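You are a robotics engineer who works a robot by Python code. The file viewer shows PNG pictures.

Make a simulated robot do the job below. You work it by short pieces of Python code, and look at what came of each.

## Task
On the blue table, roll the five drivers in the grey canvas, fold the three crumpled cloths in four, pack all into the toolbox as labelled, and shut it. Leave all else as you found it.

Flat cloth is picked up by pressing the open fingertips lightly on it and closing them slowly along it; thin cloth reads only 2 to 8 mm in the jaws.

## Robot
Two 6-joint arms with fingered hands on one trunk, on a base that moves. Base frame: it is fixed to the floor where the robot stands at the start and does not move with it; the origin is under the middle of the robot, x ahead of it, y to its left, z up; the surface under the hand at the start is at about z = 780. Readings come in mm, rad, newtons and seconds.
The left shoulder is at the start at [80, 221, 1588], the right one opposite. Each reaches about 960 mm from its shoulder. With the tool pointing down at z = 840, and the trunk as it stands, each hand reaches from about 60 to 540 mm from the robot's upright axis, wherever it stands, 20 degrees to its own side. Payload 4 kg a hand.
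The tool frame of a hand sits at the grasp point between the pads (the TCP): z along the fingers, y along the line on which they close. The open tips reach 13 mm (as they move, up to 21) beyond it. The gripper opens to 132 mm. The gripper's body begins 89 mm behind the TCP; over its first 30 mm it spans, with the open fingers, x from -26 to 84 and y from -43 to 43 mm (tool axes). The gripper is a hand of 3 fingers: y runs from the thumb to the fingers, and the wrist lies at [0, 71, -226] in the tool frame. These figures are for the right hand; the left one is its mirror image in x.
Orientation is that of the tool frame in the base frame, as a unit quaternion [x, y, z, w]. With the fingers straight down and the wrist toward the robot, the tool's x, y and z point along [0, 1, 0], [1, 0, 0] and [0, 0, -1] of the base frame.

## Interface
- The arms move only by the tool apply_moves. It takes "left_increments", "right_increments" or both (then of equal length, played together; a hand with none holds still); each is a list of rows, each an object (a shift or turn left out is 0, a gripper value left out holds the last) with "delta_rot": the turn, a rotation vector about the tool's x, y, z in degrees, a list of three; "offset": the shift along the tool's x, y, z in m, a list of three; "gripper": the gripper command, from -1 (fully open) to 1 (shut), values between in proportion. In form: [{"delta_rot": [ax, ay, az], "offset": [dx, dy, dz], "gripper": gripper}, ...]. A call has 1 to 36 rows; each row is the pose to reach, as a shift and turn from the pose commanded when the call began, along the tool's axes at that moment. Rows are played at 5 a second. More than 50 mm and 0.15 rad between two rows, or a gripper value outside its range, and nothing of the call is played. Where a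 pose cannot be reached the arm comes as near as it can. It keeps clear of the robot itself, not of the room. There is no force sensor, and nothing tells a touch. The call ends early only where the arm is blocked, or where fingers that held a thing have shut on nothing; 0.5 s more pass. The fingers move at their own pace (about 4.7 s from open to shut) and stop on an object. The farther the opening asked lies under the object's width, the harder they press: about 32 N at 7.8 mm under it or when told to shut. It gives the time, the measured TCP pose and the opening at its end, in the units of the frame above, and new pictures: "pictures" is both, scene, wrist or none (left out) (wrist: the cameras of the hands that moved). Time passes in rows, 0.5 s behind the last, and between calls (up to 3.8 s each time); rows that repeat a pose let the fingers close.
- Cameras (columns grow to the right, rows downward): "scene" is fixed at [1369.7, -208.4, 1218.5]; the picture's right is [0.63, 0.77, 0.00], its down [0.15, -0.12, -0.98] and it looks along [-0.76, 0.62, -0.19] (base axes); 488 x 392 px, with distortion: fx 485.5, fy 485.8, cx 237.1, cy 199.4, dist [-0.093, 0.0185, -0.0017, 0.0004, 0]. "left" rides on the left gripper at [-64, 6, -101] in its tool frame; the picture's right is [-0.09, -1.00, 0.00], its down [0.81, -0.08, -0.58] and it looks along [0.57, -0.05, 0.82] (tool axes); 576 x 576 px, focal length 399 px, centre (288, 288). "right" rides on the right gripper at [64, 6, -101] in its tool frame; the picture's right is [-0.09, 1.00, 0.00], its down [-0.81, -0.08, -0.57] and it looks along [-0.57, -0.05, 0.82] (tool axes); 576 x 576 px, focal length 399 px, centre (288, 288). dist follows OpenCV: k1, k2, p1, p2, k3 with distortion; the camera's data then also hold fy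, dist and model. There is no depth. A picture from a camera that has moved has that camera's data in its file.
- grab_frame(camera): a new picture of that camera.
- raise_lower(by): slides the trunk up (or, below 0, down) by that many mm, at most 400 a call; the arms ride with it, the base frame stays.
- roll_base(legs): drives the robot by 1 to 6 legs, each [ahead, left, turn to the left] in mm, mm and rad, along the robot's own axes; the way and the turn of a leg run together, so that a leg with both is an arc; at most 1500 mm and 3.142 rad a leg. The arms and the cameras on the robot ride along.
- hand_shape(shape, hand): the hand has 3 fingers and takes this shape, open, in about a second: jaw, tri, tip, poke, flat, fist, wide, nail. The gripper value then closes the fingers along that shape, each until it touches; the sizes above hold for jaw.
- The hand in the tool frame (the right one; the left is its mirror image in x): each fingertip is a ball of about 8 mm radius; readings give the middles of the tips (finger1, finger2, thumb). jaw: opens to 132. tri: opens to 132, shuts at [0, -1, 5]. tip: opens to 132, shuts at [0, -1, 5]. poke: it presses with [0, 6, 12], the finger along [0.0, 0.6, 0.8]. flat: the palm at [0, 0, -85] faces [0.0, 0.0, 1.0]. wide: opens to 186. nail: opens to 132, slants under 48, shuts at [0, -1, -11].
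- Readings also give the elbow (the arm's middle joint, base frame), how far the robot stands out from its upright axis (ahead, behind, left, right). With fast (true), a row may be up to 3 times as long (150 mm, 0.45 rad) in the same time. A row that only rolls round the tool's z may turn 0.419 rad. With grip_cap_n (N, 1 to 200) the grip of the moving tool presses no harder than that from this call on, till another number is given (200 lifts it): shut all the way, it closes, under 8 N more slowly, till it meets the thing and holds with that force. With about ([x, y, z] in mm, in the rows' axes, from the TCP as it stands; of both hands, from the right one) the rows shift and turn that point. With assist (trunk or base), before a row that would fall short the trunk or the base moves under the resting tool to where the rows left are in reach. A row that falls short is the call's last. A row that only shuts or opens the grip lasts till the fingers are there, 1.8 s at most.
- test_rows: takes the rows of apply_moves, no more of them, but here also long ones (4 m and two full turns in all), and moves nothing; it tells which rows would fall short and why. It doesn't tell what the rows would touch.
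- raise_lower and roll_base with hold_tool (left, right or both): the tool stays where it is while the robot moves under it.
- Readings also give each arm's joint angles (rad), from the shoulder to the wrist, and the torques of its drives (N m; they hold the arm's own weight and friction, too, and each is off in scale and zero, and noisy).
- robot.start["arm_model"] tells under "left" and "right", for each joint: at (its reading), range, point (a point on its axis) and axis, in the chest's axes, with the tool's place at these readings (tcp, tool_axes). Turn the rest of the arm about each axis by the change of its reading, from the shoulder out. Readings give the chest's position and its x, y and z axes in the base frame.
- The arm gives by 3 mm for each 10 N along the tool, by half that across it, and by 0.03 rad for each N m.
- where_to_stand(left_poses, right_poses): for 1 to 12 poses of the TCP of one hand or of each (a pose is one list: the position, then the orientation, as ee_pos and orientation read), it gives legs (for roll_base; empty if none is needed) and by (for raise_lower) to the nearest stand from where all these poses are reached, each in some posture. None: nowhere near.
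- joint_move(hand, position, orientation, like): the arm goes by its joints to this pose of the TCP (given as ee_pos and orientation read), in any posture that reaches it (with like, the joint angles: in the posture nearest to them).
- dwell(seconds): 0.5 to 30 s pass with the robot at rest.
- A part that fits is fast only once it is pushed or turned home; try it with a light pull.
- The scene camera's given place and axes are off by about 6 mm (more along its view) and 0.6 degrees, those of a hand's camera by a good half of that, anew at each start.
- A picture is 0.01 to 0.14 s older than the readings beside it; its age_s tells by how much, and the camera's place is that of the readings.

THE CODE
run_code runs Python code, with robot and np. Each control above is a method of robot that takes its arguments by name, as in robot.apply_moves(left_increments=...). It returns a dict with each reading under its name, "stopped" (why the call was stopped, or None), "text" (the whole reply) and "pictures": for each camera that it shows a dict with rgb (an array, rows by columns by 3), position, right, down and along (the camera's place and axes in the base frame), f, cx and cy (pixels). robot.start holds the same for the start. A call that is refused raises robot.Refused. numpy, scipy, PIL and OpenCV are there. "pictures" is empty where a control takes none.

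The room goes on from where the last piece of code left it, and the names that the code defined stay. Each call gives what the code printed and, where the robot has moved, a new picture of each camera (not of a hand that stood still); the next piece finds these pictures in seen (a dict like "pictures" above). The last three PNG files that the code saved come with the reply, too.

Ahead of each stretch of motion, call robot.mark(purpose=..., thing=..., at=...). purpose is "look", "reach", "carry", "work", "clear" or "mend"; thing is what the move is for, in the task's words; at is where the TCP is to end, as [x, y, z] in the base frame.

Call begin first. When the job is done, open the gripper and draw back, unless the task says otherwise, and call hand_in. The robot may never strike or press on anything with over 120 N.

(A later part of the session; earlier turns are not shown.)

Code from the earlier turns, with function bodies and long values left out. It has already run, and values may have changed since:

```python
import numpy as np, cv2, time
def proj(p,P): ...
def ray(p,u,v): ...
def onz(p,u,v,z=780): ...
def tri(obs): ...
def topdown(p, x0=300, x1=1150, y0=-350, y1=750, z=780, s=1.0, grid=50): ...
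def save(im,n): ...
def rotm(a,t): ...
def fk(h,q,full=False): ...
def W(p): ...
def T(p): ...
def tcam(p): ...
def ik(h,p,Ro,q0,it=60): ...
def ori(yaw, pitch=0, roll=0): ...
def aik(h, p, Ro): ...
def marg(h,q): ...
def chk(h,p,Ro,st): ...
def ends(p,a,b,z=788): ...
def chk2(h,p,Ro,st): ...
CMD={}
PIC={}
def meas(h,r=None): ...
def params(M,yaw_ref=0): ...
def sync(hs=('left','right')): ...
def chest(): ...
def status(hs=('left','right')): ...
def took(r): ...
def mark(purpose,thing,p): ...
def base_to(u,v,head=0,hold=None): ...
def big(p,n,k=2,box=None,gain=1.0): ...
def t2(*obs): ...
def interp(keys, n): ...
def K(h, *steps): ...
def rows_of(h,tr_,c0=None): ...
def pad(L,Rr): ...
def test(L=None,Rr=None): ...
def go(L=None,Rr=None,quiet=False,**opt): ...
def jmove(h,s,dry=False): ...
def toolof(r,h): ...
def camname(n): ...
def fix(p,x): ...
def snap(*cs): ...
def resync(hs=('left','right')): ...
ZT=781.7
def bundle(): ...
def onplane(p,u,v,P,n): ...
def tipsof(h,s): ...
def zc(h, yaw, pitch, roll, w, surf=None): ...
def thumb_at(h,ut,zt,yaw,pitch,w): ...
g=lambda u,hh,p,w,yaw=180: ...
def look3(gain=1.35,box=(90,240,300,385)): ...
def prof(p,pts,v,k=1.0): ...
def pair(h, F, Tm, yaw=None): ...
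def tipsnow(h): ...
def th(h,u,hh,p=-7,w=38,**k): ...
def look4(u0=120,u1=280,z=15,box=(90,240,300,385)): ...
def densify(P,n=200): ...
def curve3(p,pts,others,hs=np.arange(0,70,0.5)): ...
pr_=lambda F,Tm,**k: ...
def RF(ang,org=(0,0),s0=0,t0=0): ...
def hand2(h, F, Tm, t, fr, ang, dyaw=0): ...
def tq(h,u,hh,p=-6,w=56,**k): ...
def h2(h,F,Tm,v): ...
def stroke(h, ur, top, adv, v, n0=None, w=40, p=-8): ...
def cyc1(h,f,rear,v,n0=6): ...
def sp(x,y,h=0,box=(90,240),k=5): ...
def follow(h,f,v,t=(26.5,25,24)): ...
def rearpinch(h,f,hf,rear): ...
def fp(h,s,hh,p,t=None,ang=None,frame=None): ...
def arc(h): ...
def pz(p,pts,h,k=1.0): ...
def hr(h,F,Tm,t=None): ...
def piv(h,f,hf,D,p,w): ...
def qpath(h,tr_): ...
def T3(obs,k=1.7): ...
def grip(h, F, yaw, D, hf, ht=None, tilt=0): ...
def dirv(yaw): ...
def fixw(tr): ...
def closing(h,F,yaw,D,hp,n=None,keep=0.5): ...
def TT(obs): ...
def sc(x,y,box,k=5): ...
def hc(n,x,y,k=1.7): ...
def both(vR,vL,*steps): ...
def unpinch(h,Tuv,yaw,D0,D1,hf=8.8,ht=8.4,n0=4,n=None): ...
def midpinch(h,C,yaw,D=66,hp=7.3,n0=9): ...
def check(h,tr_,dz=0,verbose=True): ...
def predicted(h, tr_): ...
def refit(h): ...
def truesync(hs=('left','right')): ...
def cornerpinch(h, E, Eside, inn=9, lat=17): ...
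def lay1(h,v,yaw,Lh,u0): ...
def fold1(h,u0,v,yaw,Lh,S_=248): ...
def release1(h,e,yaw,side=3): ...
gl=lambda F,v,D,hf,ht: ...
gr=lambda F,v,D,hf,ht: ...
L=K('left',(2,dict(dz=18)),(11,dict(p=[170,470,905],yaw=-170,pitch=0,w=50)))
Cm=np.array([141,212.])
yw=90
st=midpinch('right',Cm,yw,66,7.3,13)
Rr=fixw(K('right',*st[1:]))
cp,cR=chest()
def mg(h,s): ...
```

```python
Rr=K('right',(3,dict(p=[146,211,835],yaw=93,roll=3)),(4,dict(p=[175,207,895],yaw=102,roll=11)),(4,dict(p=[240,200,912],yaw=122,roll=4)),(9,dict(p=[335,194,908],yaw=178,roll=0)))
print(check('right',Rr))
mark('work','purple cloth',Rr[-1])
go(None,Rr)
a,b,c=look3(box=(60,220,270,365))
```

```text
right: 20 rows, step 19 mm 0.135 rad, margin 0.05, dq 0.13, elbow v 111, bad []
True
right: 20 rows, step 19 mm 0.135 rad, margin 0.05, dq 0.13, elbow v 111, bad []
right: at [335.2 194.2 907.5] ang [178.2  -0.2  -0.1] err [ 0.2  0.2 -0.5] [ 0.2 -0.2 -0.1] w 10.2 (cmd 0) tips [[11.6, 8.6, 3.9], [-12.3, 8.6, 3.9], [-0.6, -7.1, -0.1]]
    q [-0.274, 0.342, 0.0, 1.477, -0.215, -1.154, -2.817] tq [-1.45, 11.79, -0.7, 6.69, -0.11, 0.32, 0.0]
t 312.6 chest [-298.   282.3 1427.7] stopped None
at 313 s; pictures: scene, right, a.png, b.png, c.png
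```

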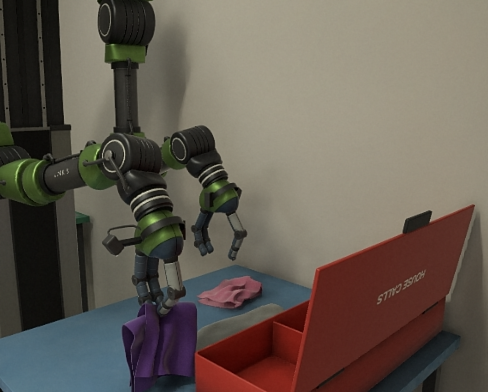

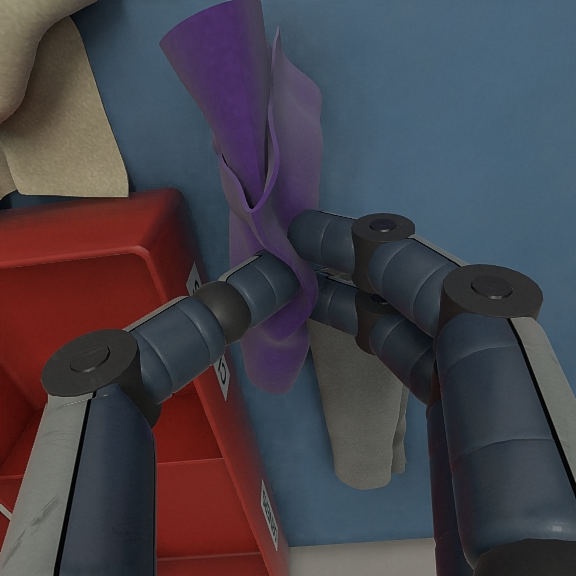

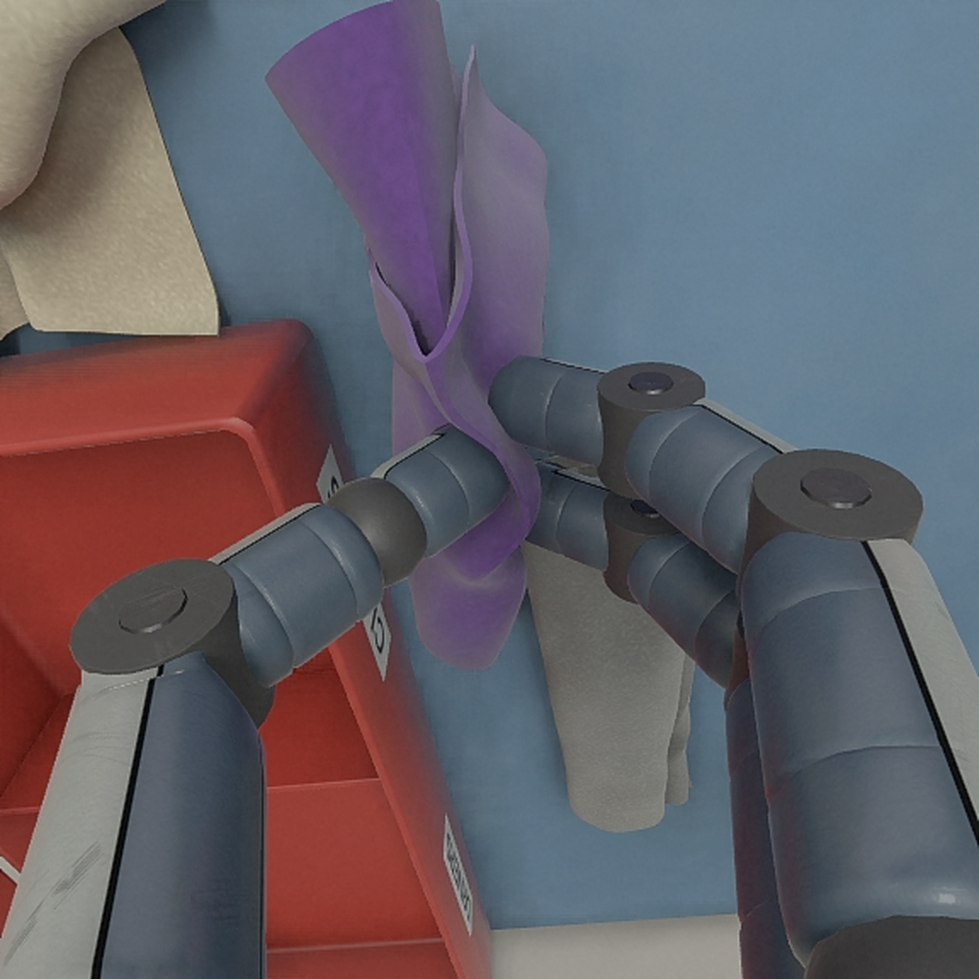

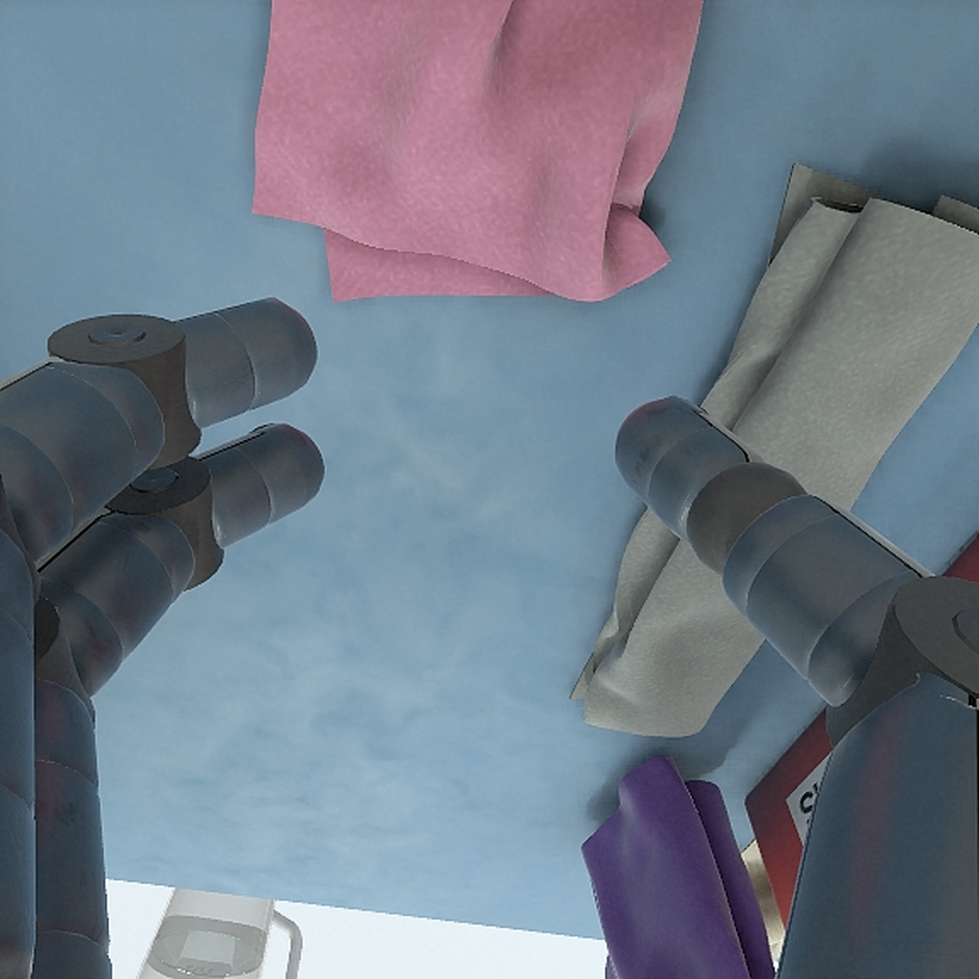

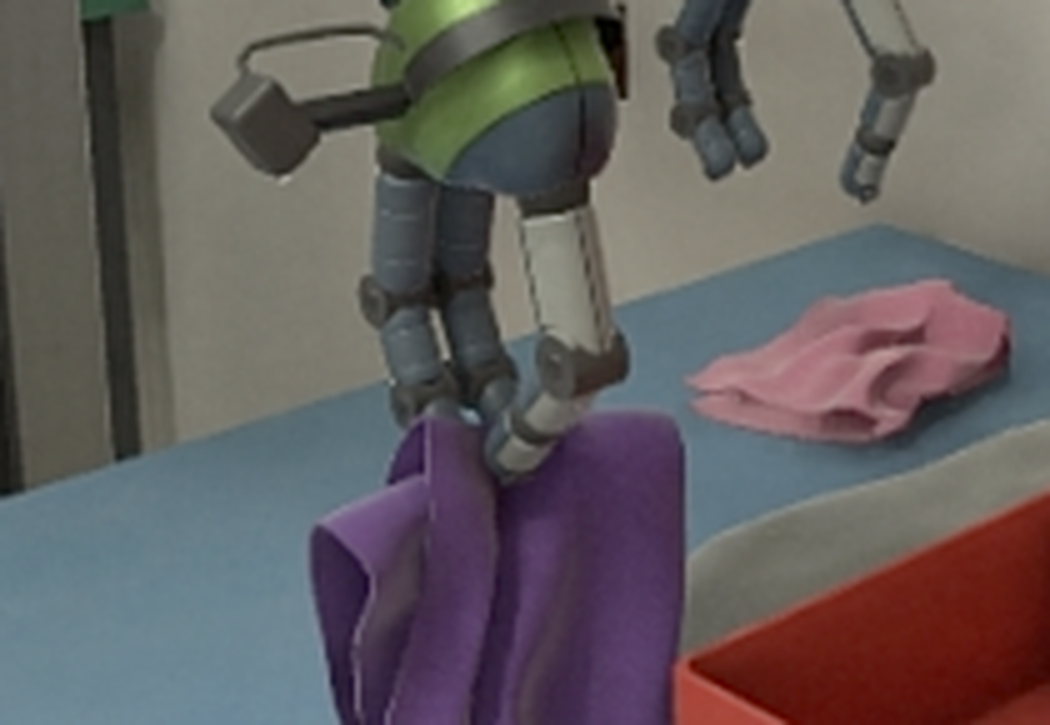

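```python
big(c,'c.png',7,(100,280,230,392),gain=1.5)
big(b,'b.png',5,(320,420,480,576),gain=1.6)
P=PIC['scene']
for x,y in [(122,326),(145,315),(146,304),(195,304),(194,375),(135,388)]:
    # on the plane u=340
    o=onz(P,x,y,700);cam=T(P['position']) if False else None
    p0=onz(P,x,y,900);p1=onz(P,x,y,800);t=(340-p0[0])/(p1[0]-p0[0]);print((x,y),(p0+t*(p1-p0)-[0,0,ZT]).round(0))
```

```text
(122, 326) [340. 122. 122.]
(145, 315) [340. 162. 127.]
(146, 304) [340. 165. 144.]
(195, 304) [340. 260. 116.]
(194, 375) [340. 254. -12.]
(135, 388) [340. 138.  15.]
at 313 s; pictures: c.png, b.png
```

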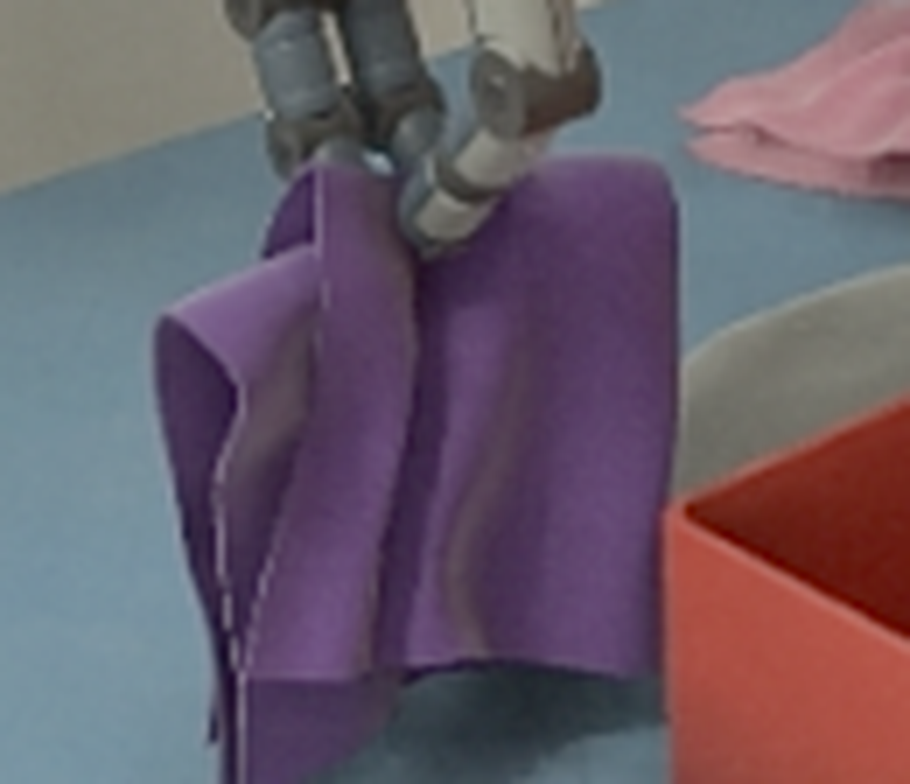

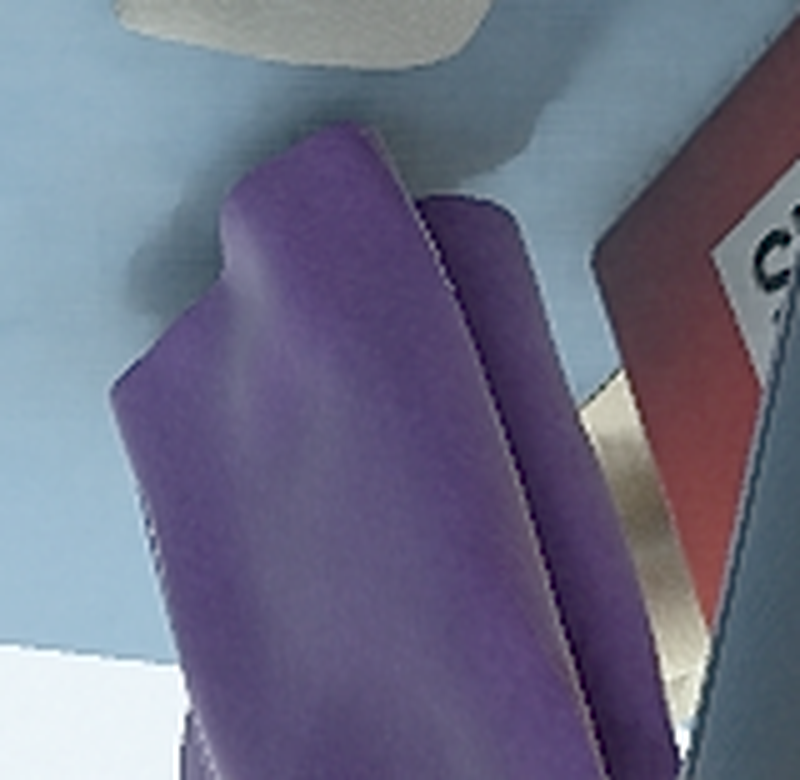

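```python
P=lambda u,hh,p:dict(p=[u,192,ZT+hh],pitch=p,yaw=178,roll=0)
Rr=K('right',(2,P(338,116,5)),(2,P(316,103,12)),(3,P(282,78,24)),(3,P(250,48,36)),(3,P(226,26,44)),(2,P(217,21,45)))
print(check('right',Rr)); print(qpath('right',Rr)[::2] if 'qpath' in globals() else '')
```

```text
right: 15 rows, step 15 mm 0.073 rad, margin 0.20, dq 0.26, elbow v 103, bad []
True
[[-0.3  0.3  1.5 -0.2 -1.1 -2.8]
 [-0.3  0.2  1.5 -0.3 -1.  -2.8]
 [-0.3  0.1  1.6 -0.4 -0.8 -2.6]
 [-0.4 -0.   1.7 -0.6 -0.6 -2.4]
 [-0.4 -0.1  1.6 -1.  -0.5 -2. ]
 [-0.5 -0.2  1.6 -1.5 -0.5 -1.5]
 [-0.5 -0.2  1.5 -1.8 -0.5 -1.2]
 [-0.5 -0.2  1.5 -1.9 -0.6 -1.1]]
at 313 s; pictures: none, as the robot has not moved
```

```python
mark('work','purple cloth',Rr[-1])
go(None,Rr)
print(tipsnow('right'))
a,b,c=look3(box=(40,247,250,392))
```

```text
right: 15 rows, step 15 mm 0.073 rad, margin 0.20, dq 0.26, elbow v 103, bad []
right: at [216.2 192.4 802.6] ang [178.3  45.    0.3] err [-0.8  0.4 -0.1] [ 0.3 -0.   0.3] w 10.2 (cmd 0) tips [[11.6, 8.6, 3.9], [-12.3, 8.6, 3.9], [0.5, -5.5, -0.7]]
    q [-0.531, -0.236, 0.0, 1.494, -1.901, -0.583, -1.103] tq [-0.91, 3.2, -0.31, 6.62, -0.23, -0.53, 0.02]
t 317.0 chest [-299.3  281.9 1427.7] stopped None
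[[212.7, 181.1, 11.8], [213.2, 205.0, 12.4], [219.6, 191.7, 25.3]]
at 317 s; pictures: scene, right, a.png, b.png, c.png
```

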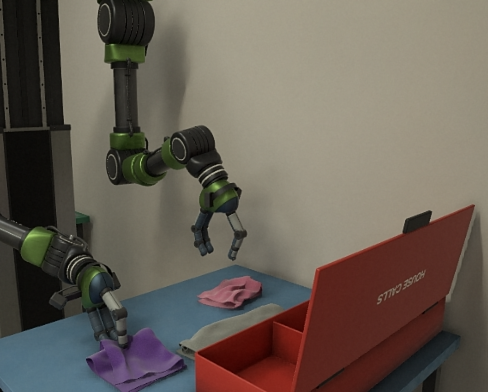

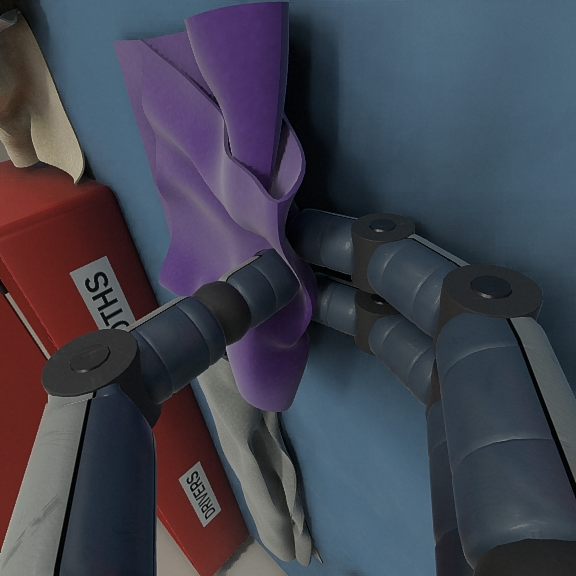

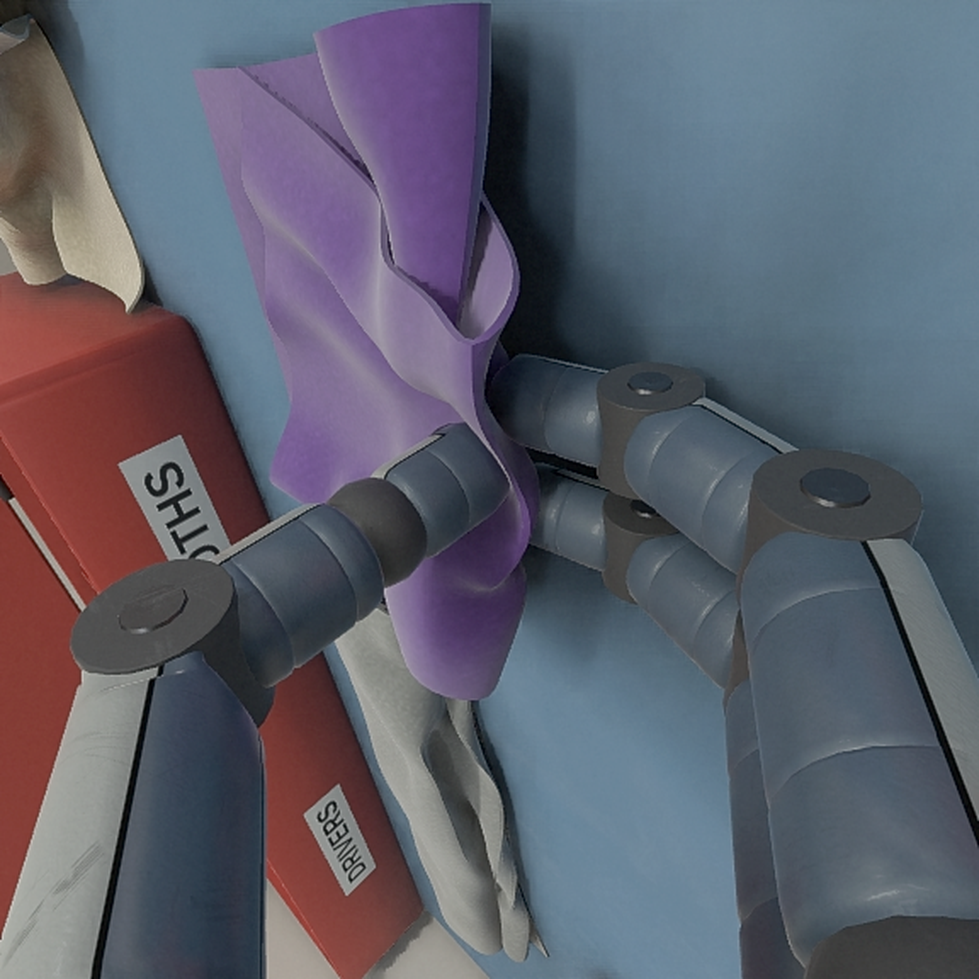

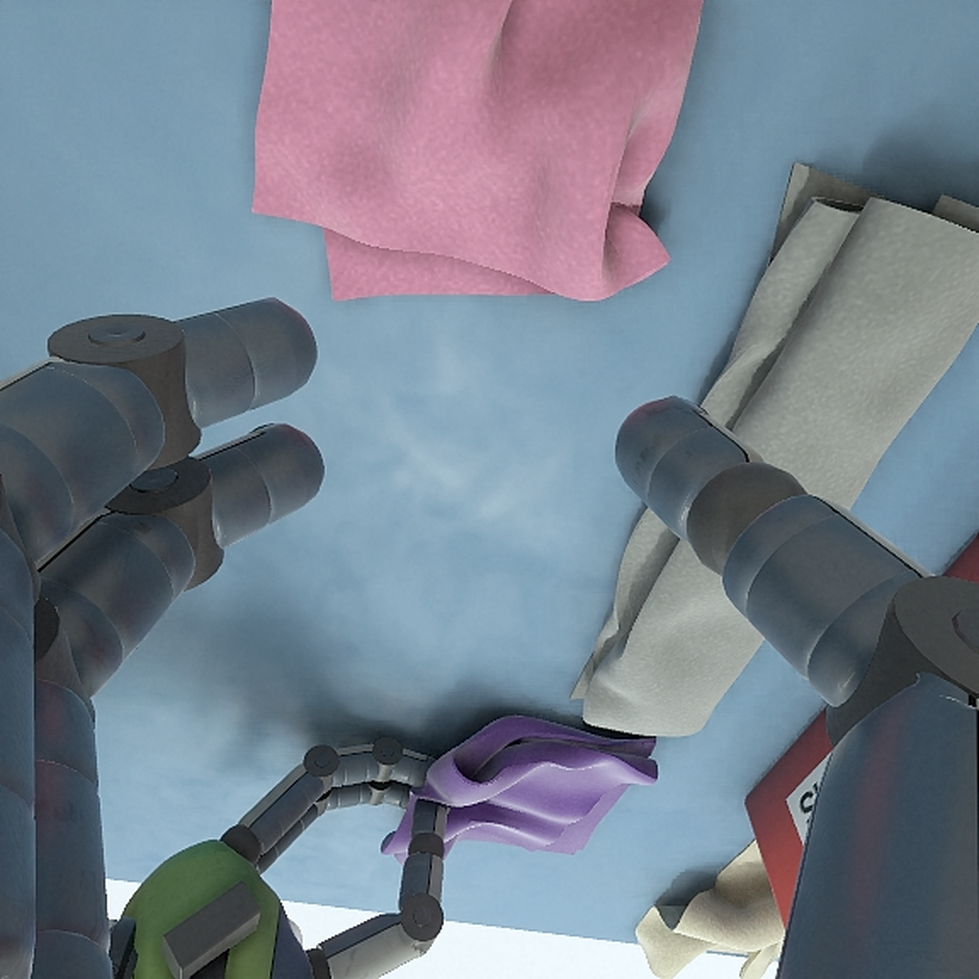

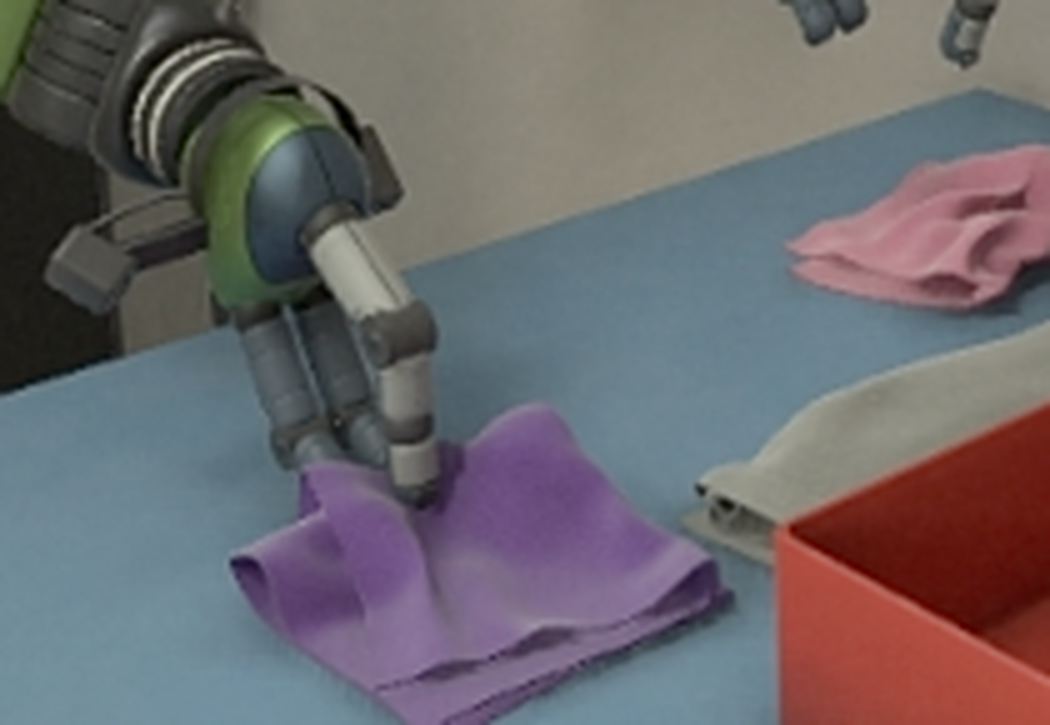

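```python
Rr=K('right',(4,dict(w=26,du=9,dz=8)),(1,{}),(4,dict(du=-42,dz=6)),(5,dict(p=[200,170,880],pitch=15,w=50,yaw=174)))
print(check('right',Rr))
mark('clear','purple cloth',Rr[-1])
go(None,Rr)
a,b,c=look3(box=(40,247,250,392))
```

```text
right: 14 rows, step 19 mm 0.149 rad, margin 0.47, dq 0.44, elbow v 52, bad []
True
right: 14 rows, step 19 mm 0.149 rad, margin 0.47, dq 0.44, elbow v 52, bad []
right: at [199.2 170.6 879.5] ang [174.2  14.8  -0.3] err [-0.8  0.6 -0.5] [ 0.2 -0.2 -0.3] w 49.5 (cmd 50) tips [[11.6, 33.8, 4.8], [-11.8, 32.6, 5.1], [0.1, -33.8, 4.1]]
    q [-0.38, -0.175, 0.0, 1.937, -0.476, -0.916, -2.531] tq [-0.09, 4.9, 0.21, 7.42, -0.25, 0.23, -0.06]
t 320.2 chest [-299.   282.  1427.7] stopped None
at 320 s; pictures: scene, right, a.png, b.png, c.png
```

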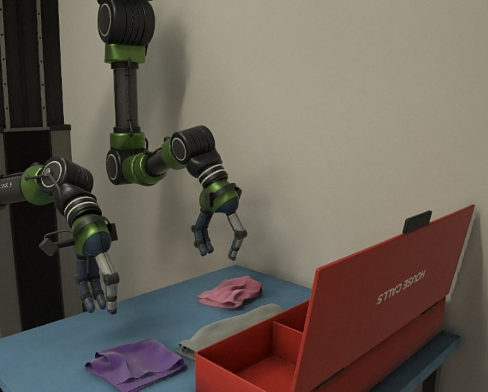

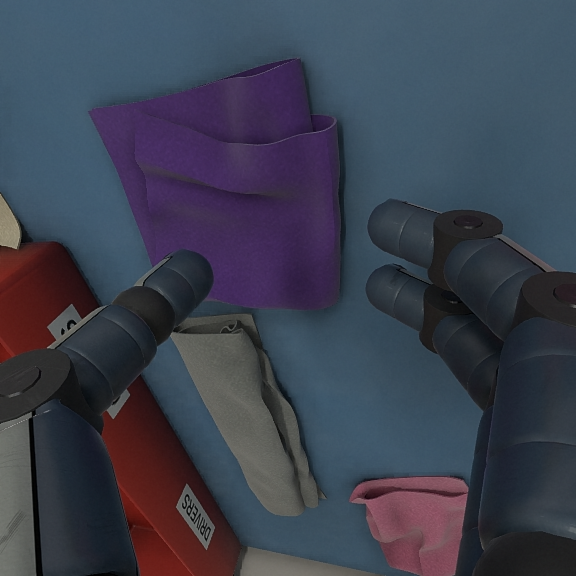

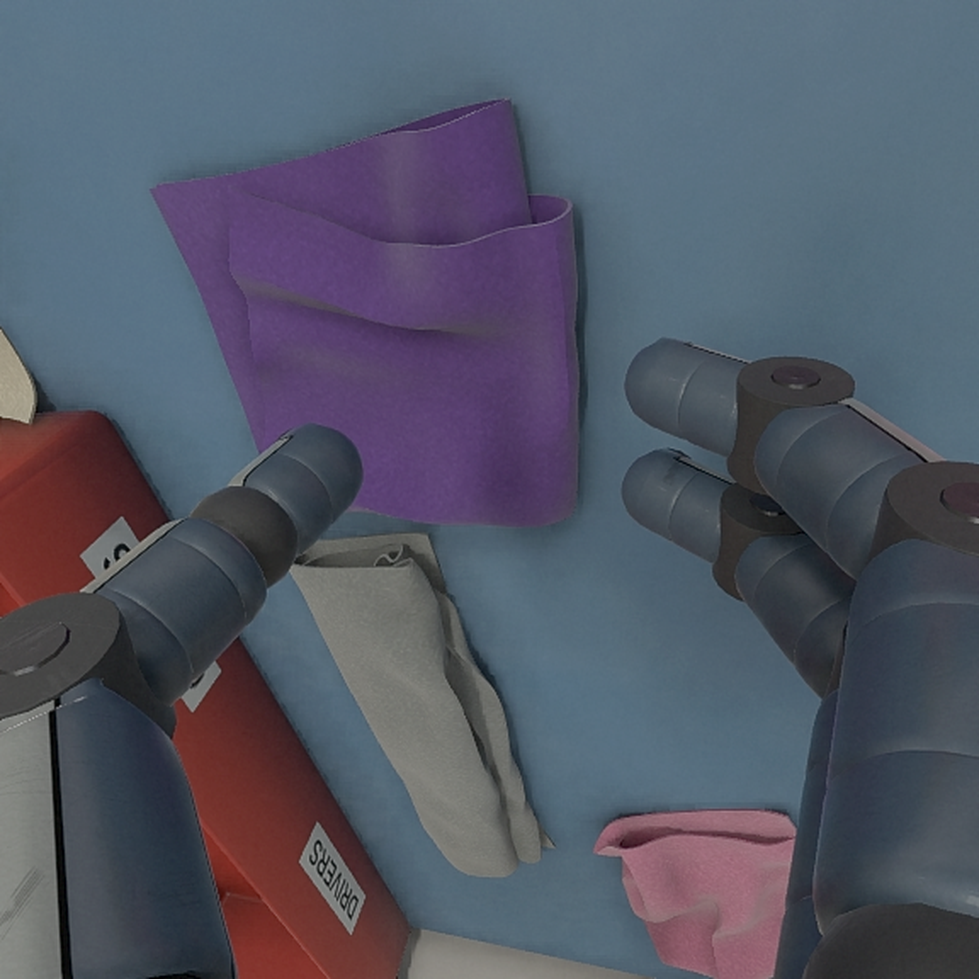

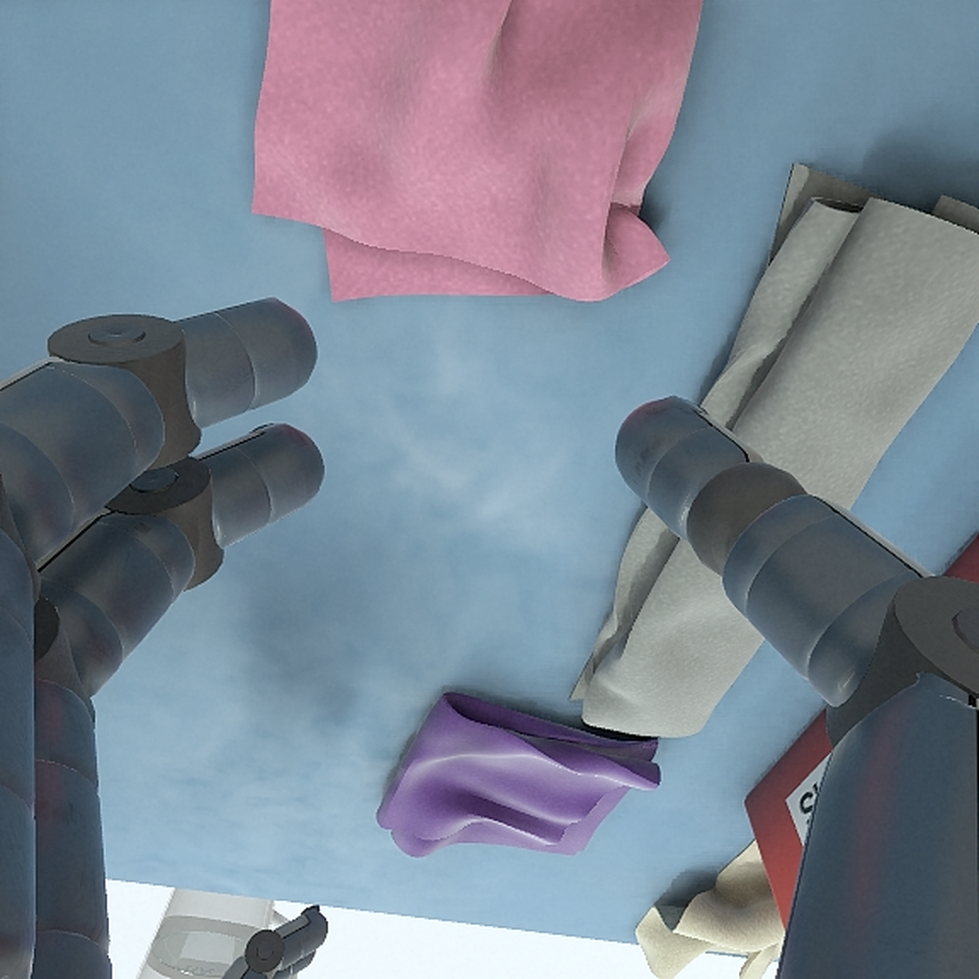

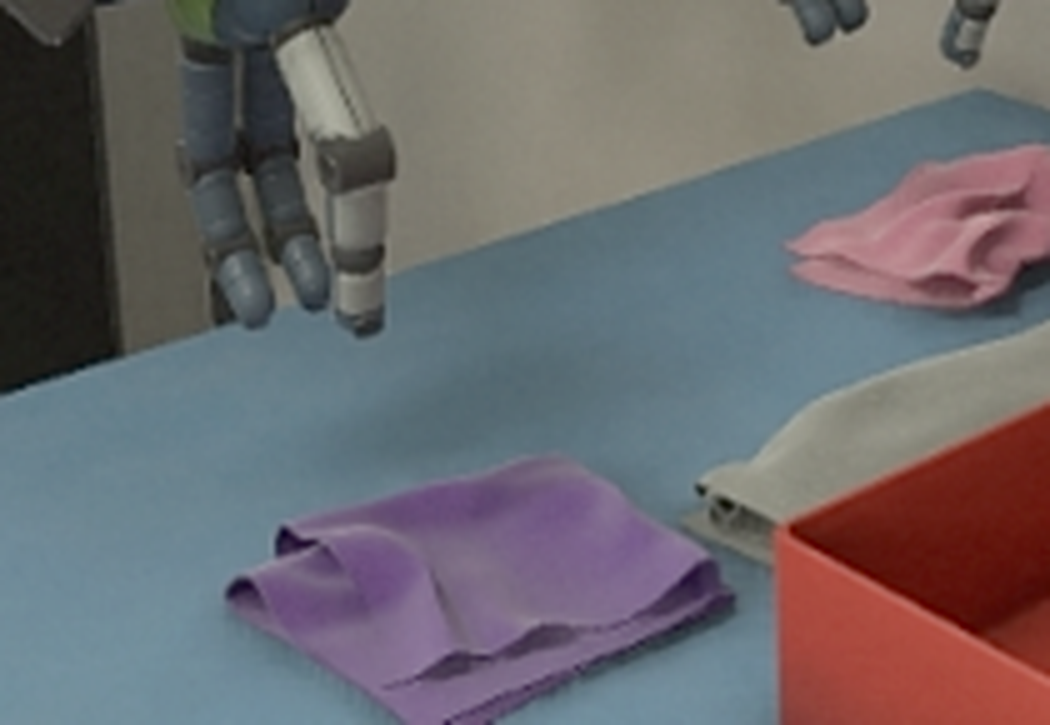

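```python
print('purple',pz(a,[(151,188),(510,99),(570,205),(575,510),(440,522),(235,205),(257,440)],8,1.7))
print('from left',pz(b,[(445,693),(657,740),(660,785),(578,853),(380,825)],8,1.7))
print(CMD)
import glob,os
print([ (os.path.basename(f)) for f in sorted(glob.glob('*.png'),key=os.path.getmtime)][-40:])
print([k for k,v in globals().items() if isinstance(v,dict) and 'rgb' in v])
```

```text
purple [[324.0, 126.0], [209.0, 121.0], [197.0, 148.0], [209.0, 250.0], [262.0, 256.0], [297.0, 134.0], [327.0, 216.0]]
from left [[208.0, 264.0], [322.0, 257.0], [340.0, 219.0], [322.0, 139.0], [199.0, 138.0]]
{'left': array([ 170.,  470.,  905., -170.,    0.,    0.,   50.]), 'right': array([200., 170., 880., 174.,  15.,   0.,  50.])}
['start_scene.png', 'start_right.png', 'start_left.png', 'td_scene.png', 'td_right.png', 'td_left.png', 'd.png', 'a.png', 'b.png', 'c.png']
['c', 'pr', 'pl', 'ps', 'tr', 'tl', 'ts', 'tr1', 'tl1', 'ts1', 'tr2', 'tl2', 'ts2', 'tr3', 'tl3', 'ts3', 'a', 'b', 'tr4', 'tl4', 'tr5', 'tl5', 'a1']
at 320 s; pictures: none, as the robot has not moved
```

```python
Rr=K('right',(12,dict(p=[440,60,930],pitch=10,yaw=170,w=50)))
print(check('right',Rr))
mark('reach','beige cloth',Rr[-1])
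go(None,Rr)
a,b,c=look3(box=(40,247,250,392))
big(a,'a.png',1.7,gain=1.2)
a_b1=a
```

```text
right: 12 rows, step 29 mm 0.012 rad, margin 0.11, dq 0.08, elbow v 74, bad []
True
right: 12 rows, step 29 mm 0.012 rad, margin 0.11, dq 0.08, elbow v 74, bad []
right: at [440.2  60.7 929.3] ang [170.    9.8   0.1] err [ 0.2  0.7 -0.7] [-0.  -0.2  0.1] w 49.5 (cmd 50) tips [[11.6, 33.8, 4.8], [-11.8, 32.6, 5.1], [0.1, -33.8, 4.1]]
    q [-0.021, 0.483, 0.0, 1.278, -0.162, -0.904, -2.89] tq [0.87, 13.96, -0.39, 5.92, -0.04, 0.39, 0.01]
t 323.1 chest [-297.5  281.8 1427.7] stopped None
at 323 s; pictures: scene, right, b.png, c.png, a.png
```

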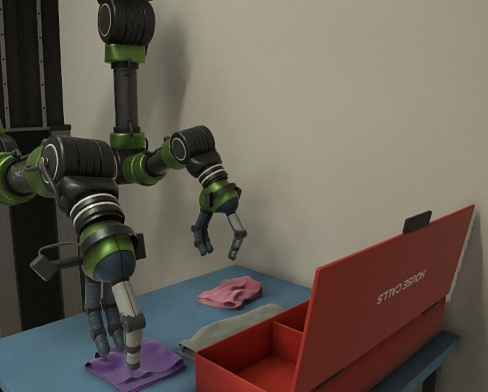

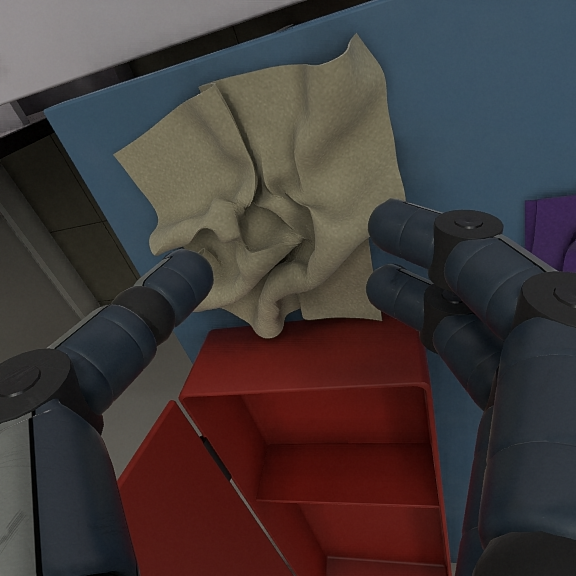

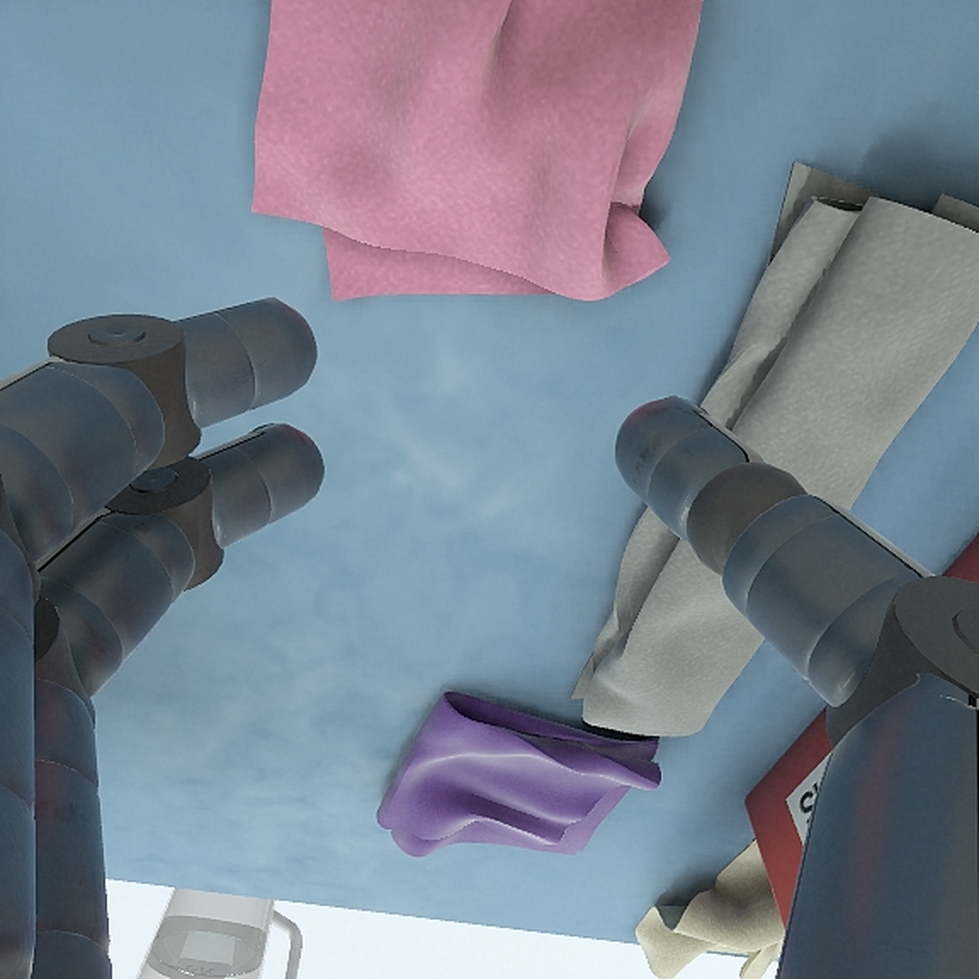

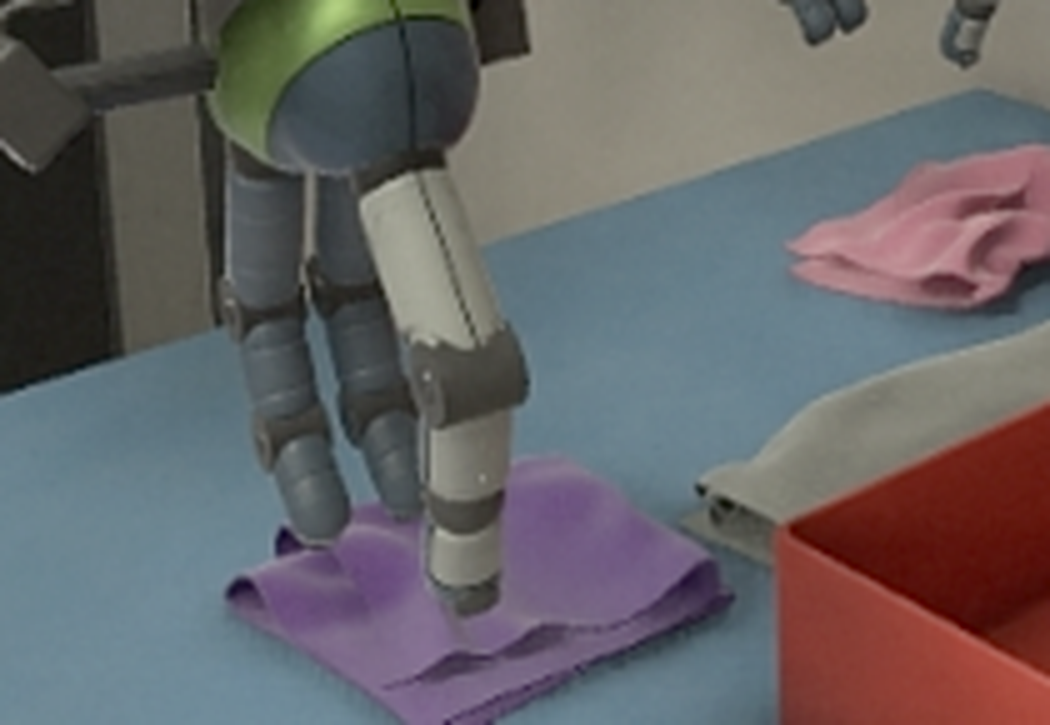

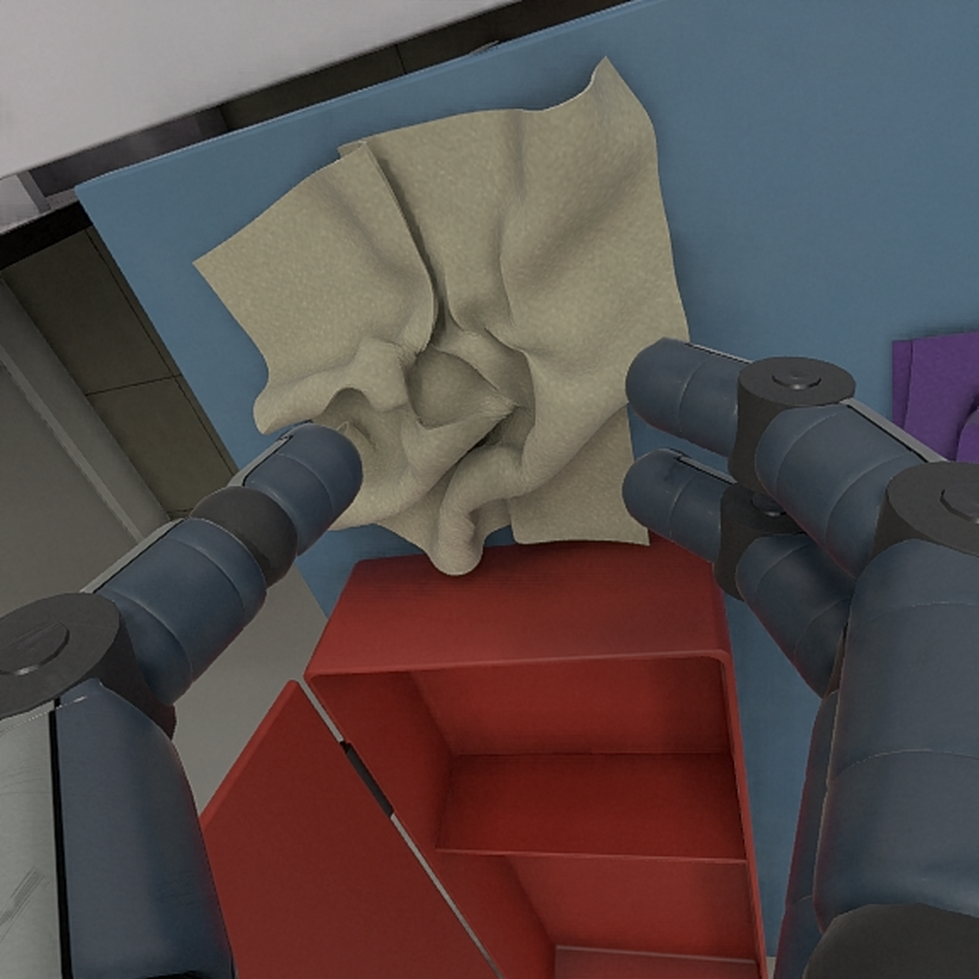

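```python
im=topdown(a,360,640,-30,240,z=ZT+3,s=3.5,grid=50); save(np.clip(im*1.3,0,255).astype(np.uint8),'a.png')
print(pz(a,[(605,57),(655,140),(690,335),(628,405),(648,545),(514,543),(192,262),(365,140),(520,110),(570,100)],2,1.7))
big(a,'b.png',3.2,(100,20,420,350),gain=1.3)
```

```text
[[416.0, 14.0], [405.0, 41.0], [401.0, 109.0], [428.0, 135.0], [430.0, 211.0], [493.0, 202.0], [584.0, 41.0], [498.0, 17.0], [445.0, 22.0], [429.0, 23.0]]
at 323 s; pictures: a.png, b.png
```

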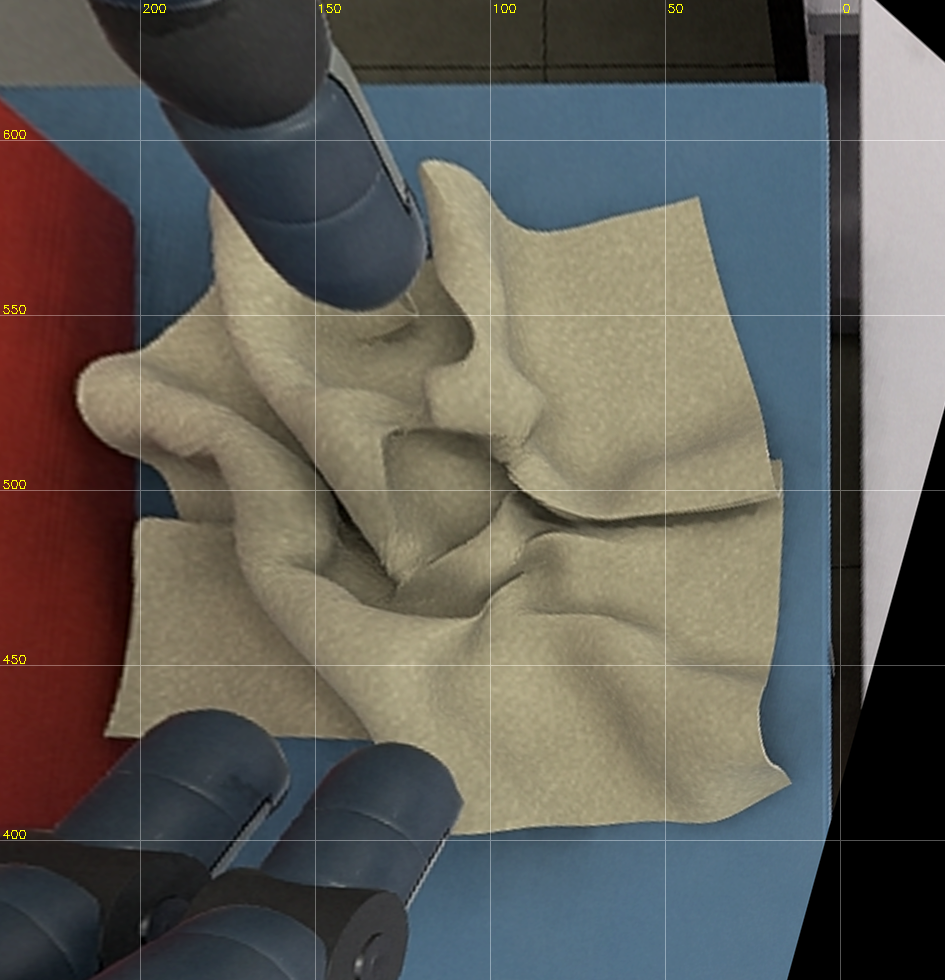

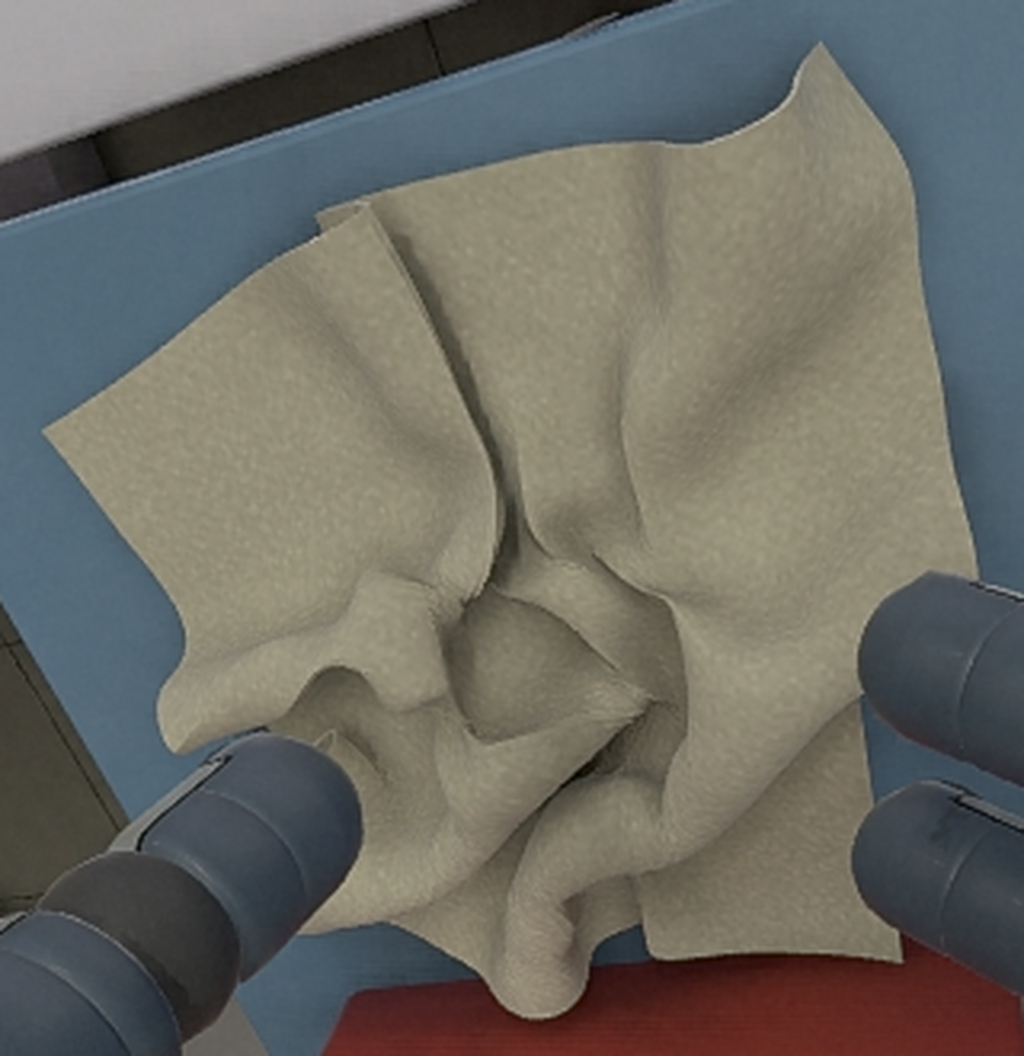

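```python
big(b,'b.png',8,(360,480,480,576),gain=1.2)
print(TT([hc('right',605,57),hc('left',655,905)]))
for hh in (2,10,20,30):
    P_=onz(a,605/1.7,57/1.7,ZT+hh);print(hh,P_.round(0),((proj(b,P_)-[360,480])*8).round(0))
P_=onz(a,655/1.7,140/1.7,ZT+2);print(((proj(b,P_)-[360,480])*8).round(0))
P_=onz(a,690/1.7,335/1.7,ZT+2);print(((proj(b,P_)-[360,480])*8).round(0))
def mgz(h,s,dz=0,du=0):
    cp,cR=chest();s=np.array(s,float);q=aik(h,(s[:3]-cp-[du,0,dz])@cR,cR.T@ori(*s[3:6]))
    return None if q is None else marg(h,q).round(2)
for dz in (-120,-160,-200,-240,-280):
    print(dz,mgz('right',[445,42,793,178,0,0],dz),[mgz('left',[u,v,793,y,0,0],dz) for u,v,y in((470,178,-180),(450,165,-190),(420,150,-200))])
```

```text
([423.7, 19.7, -24.0], [13.5, 5.4])
2 [416.  14. 784.] [135. 606.]
10 [416.  14. 792.] [141. 665.]
20 [416.  13. 802.] [148. 742.]
30 [415.  12. 812.] [156. 820.]
[132. 525.]
[298. 310.]
-120 [ 1.8  1.5  0.7  2.9  1.1 -0.1] [None, None, None]
-160 [ 1.8  1.5  0.8  2.9  0.9 -0.1] [None, None, array([1.4, 1.2, 0.3, 2.7, 1.2, 0.1])]
-200 [ 1.8  1.5  0.9  2.9  0.8 -0.1] [None, array([1.4, 1.1, 0.1, 2.6, 1.2, 0.3]), array([1.4, 1.2, 0.4, 2.7, 1. , 0.1])]
-240 [ 1.8  1.5  1.   2.9  0.7 -0.1] [None, array([1.4, 1.1, 0.3, 2.6, 1. , 0.2]), array([1.4, 1.2, 0.6, 2.7, 0.9, 0.1])]
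-280 [ 1.8  1.4  1.   2.9  0.7 -0.1] [array([1.4, 1. , 0.2, 2.5, 1. , 0.4]), array([1.4, 1.1, 0.4, 2.6, 0.9, 0.2]), array([1.4, 1.2, 0.6, 2.8, 0.8, 0. ])]
at 323 s; pictures: b.png
```

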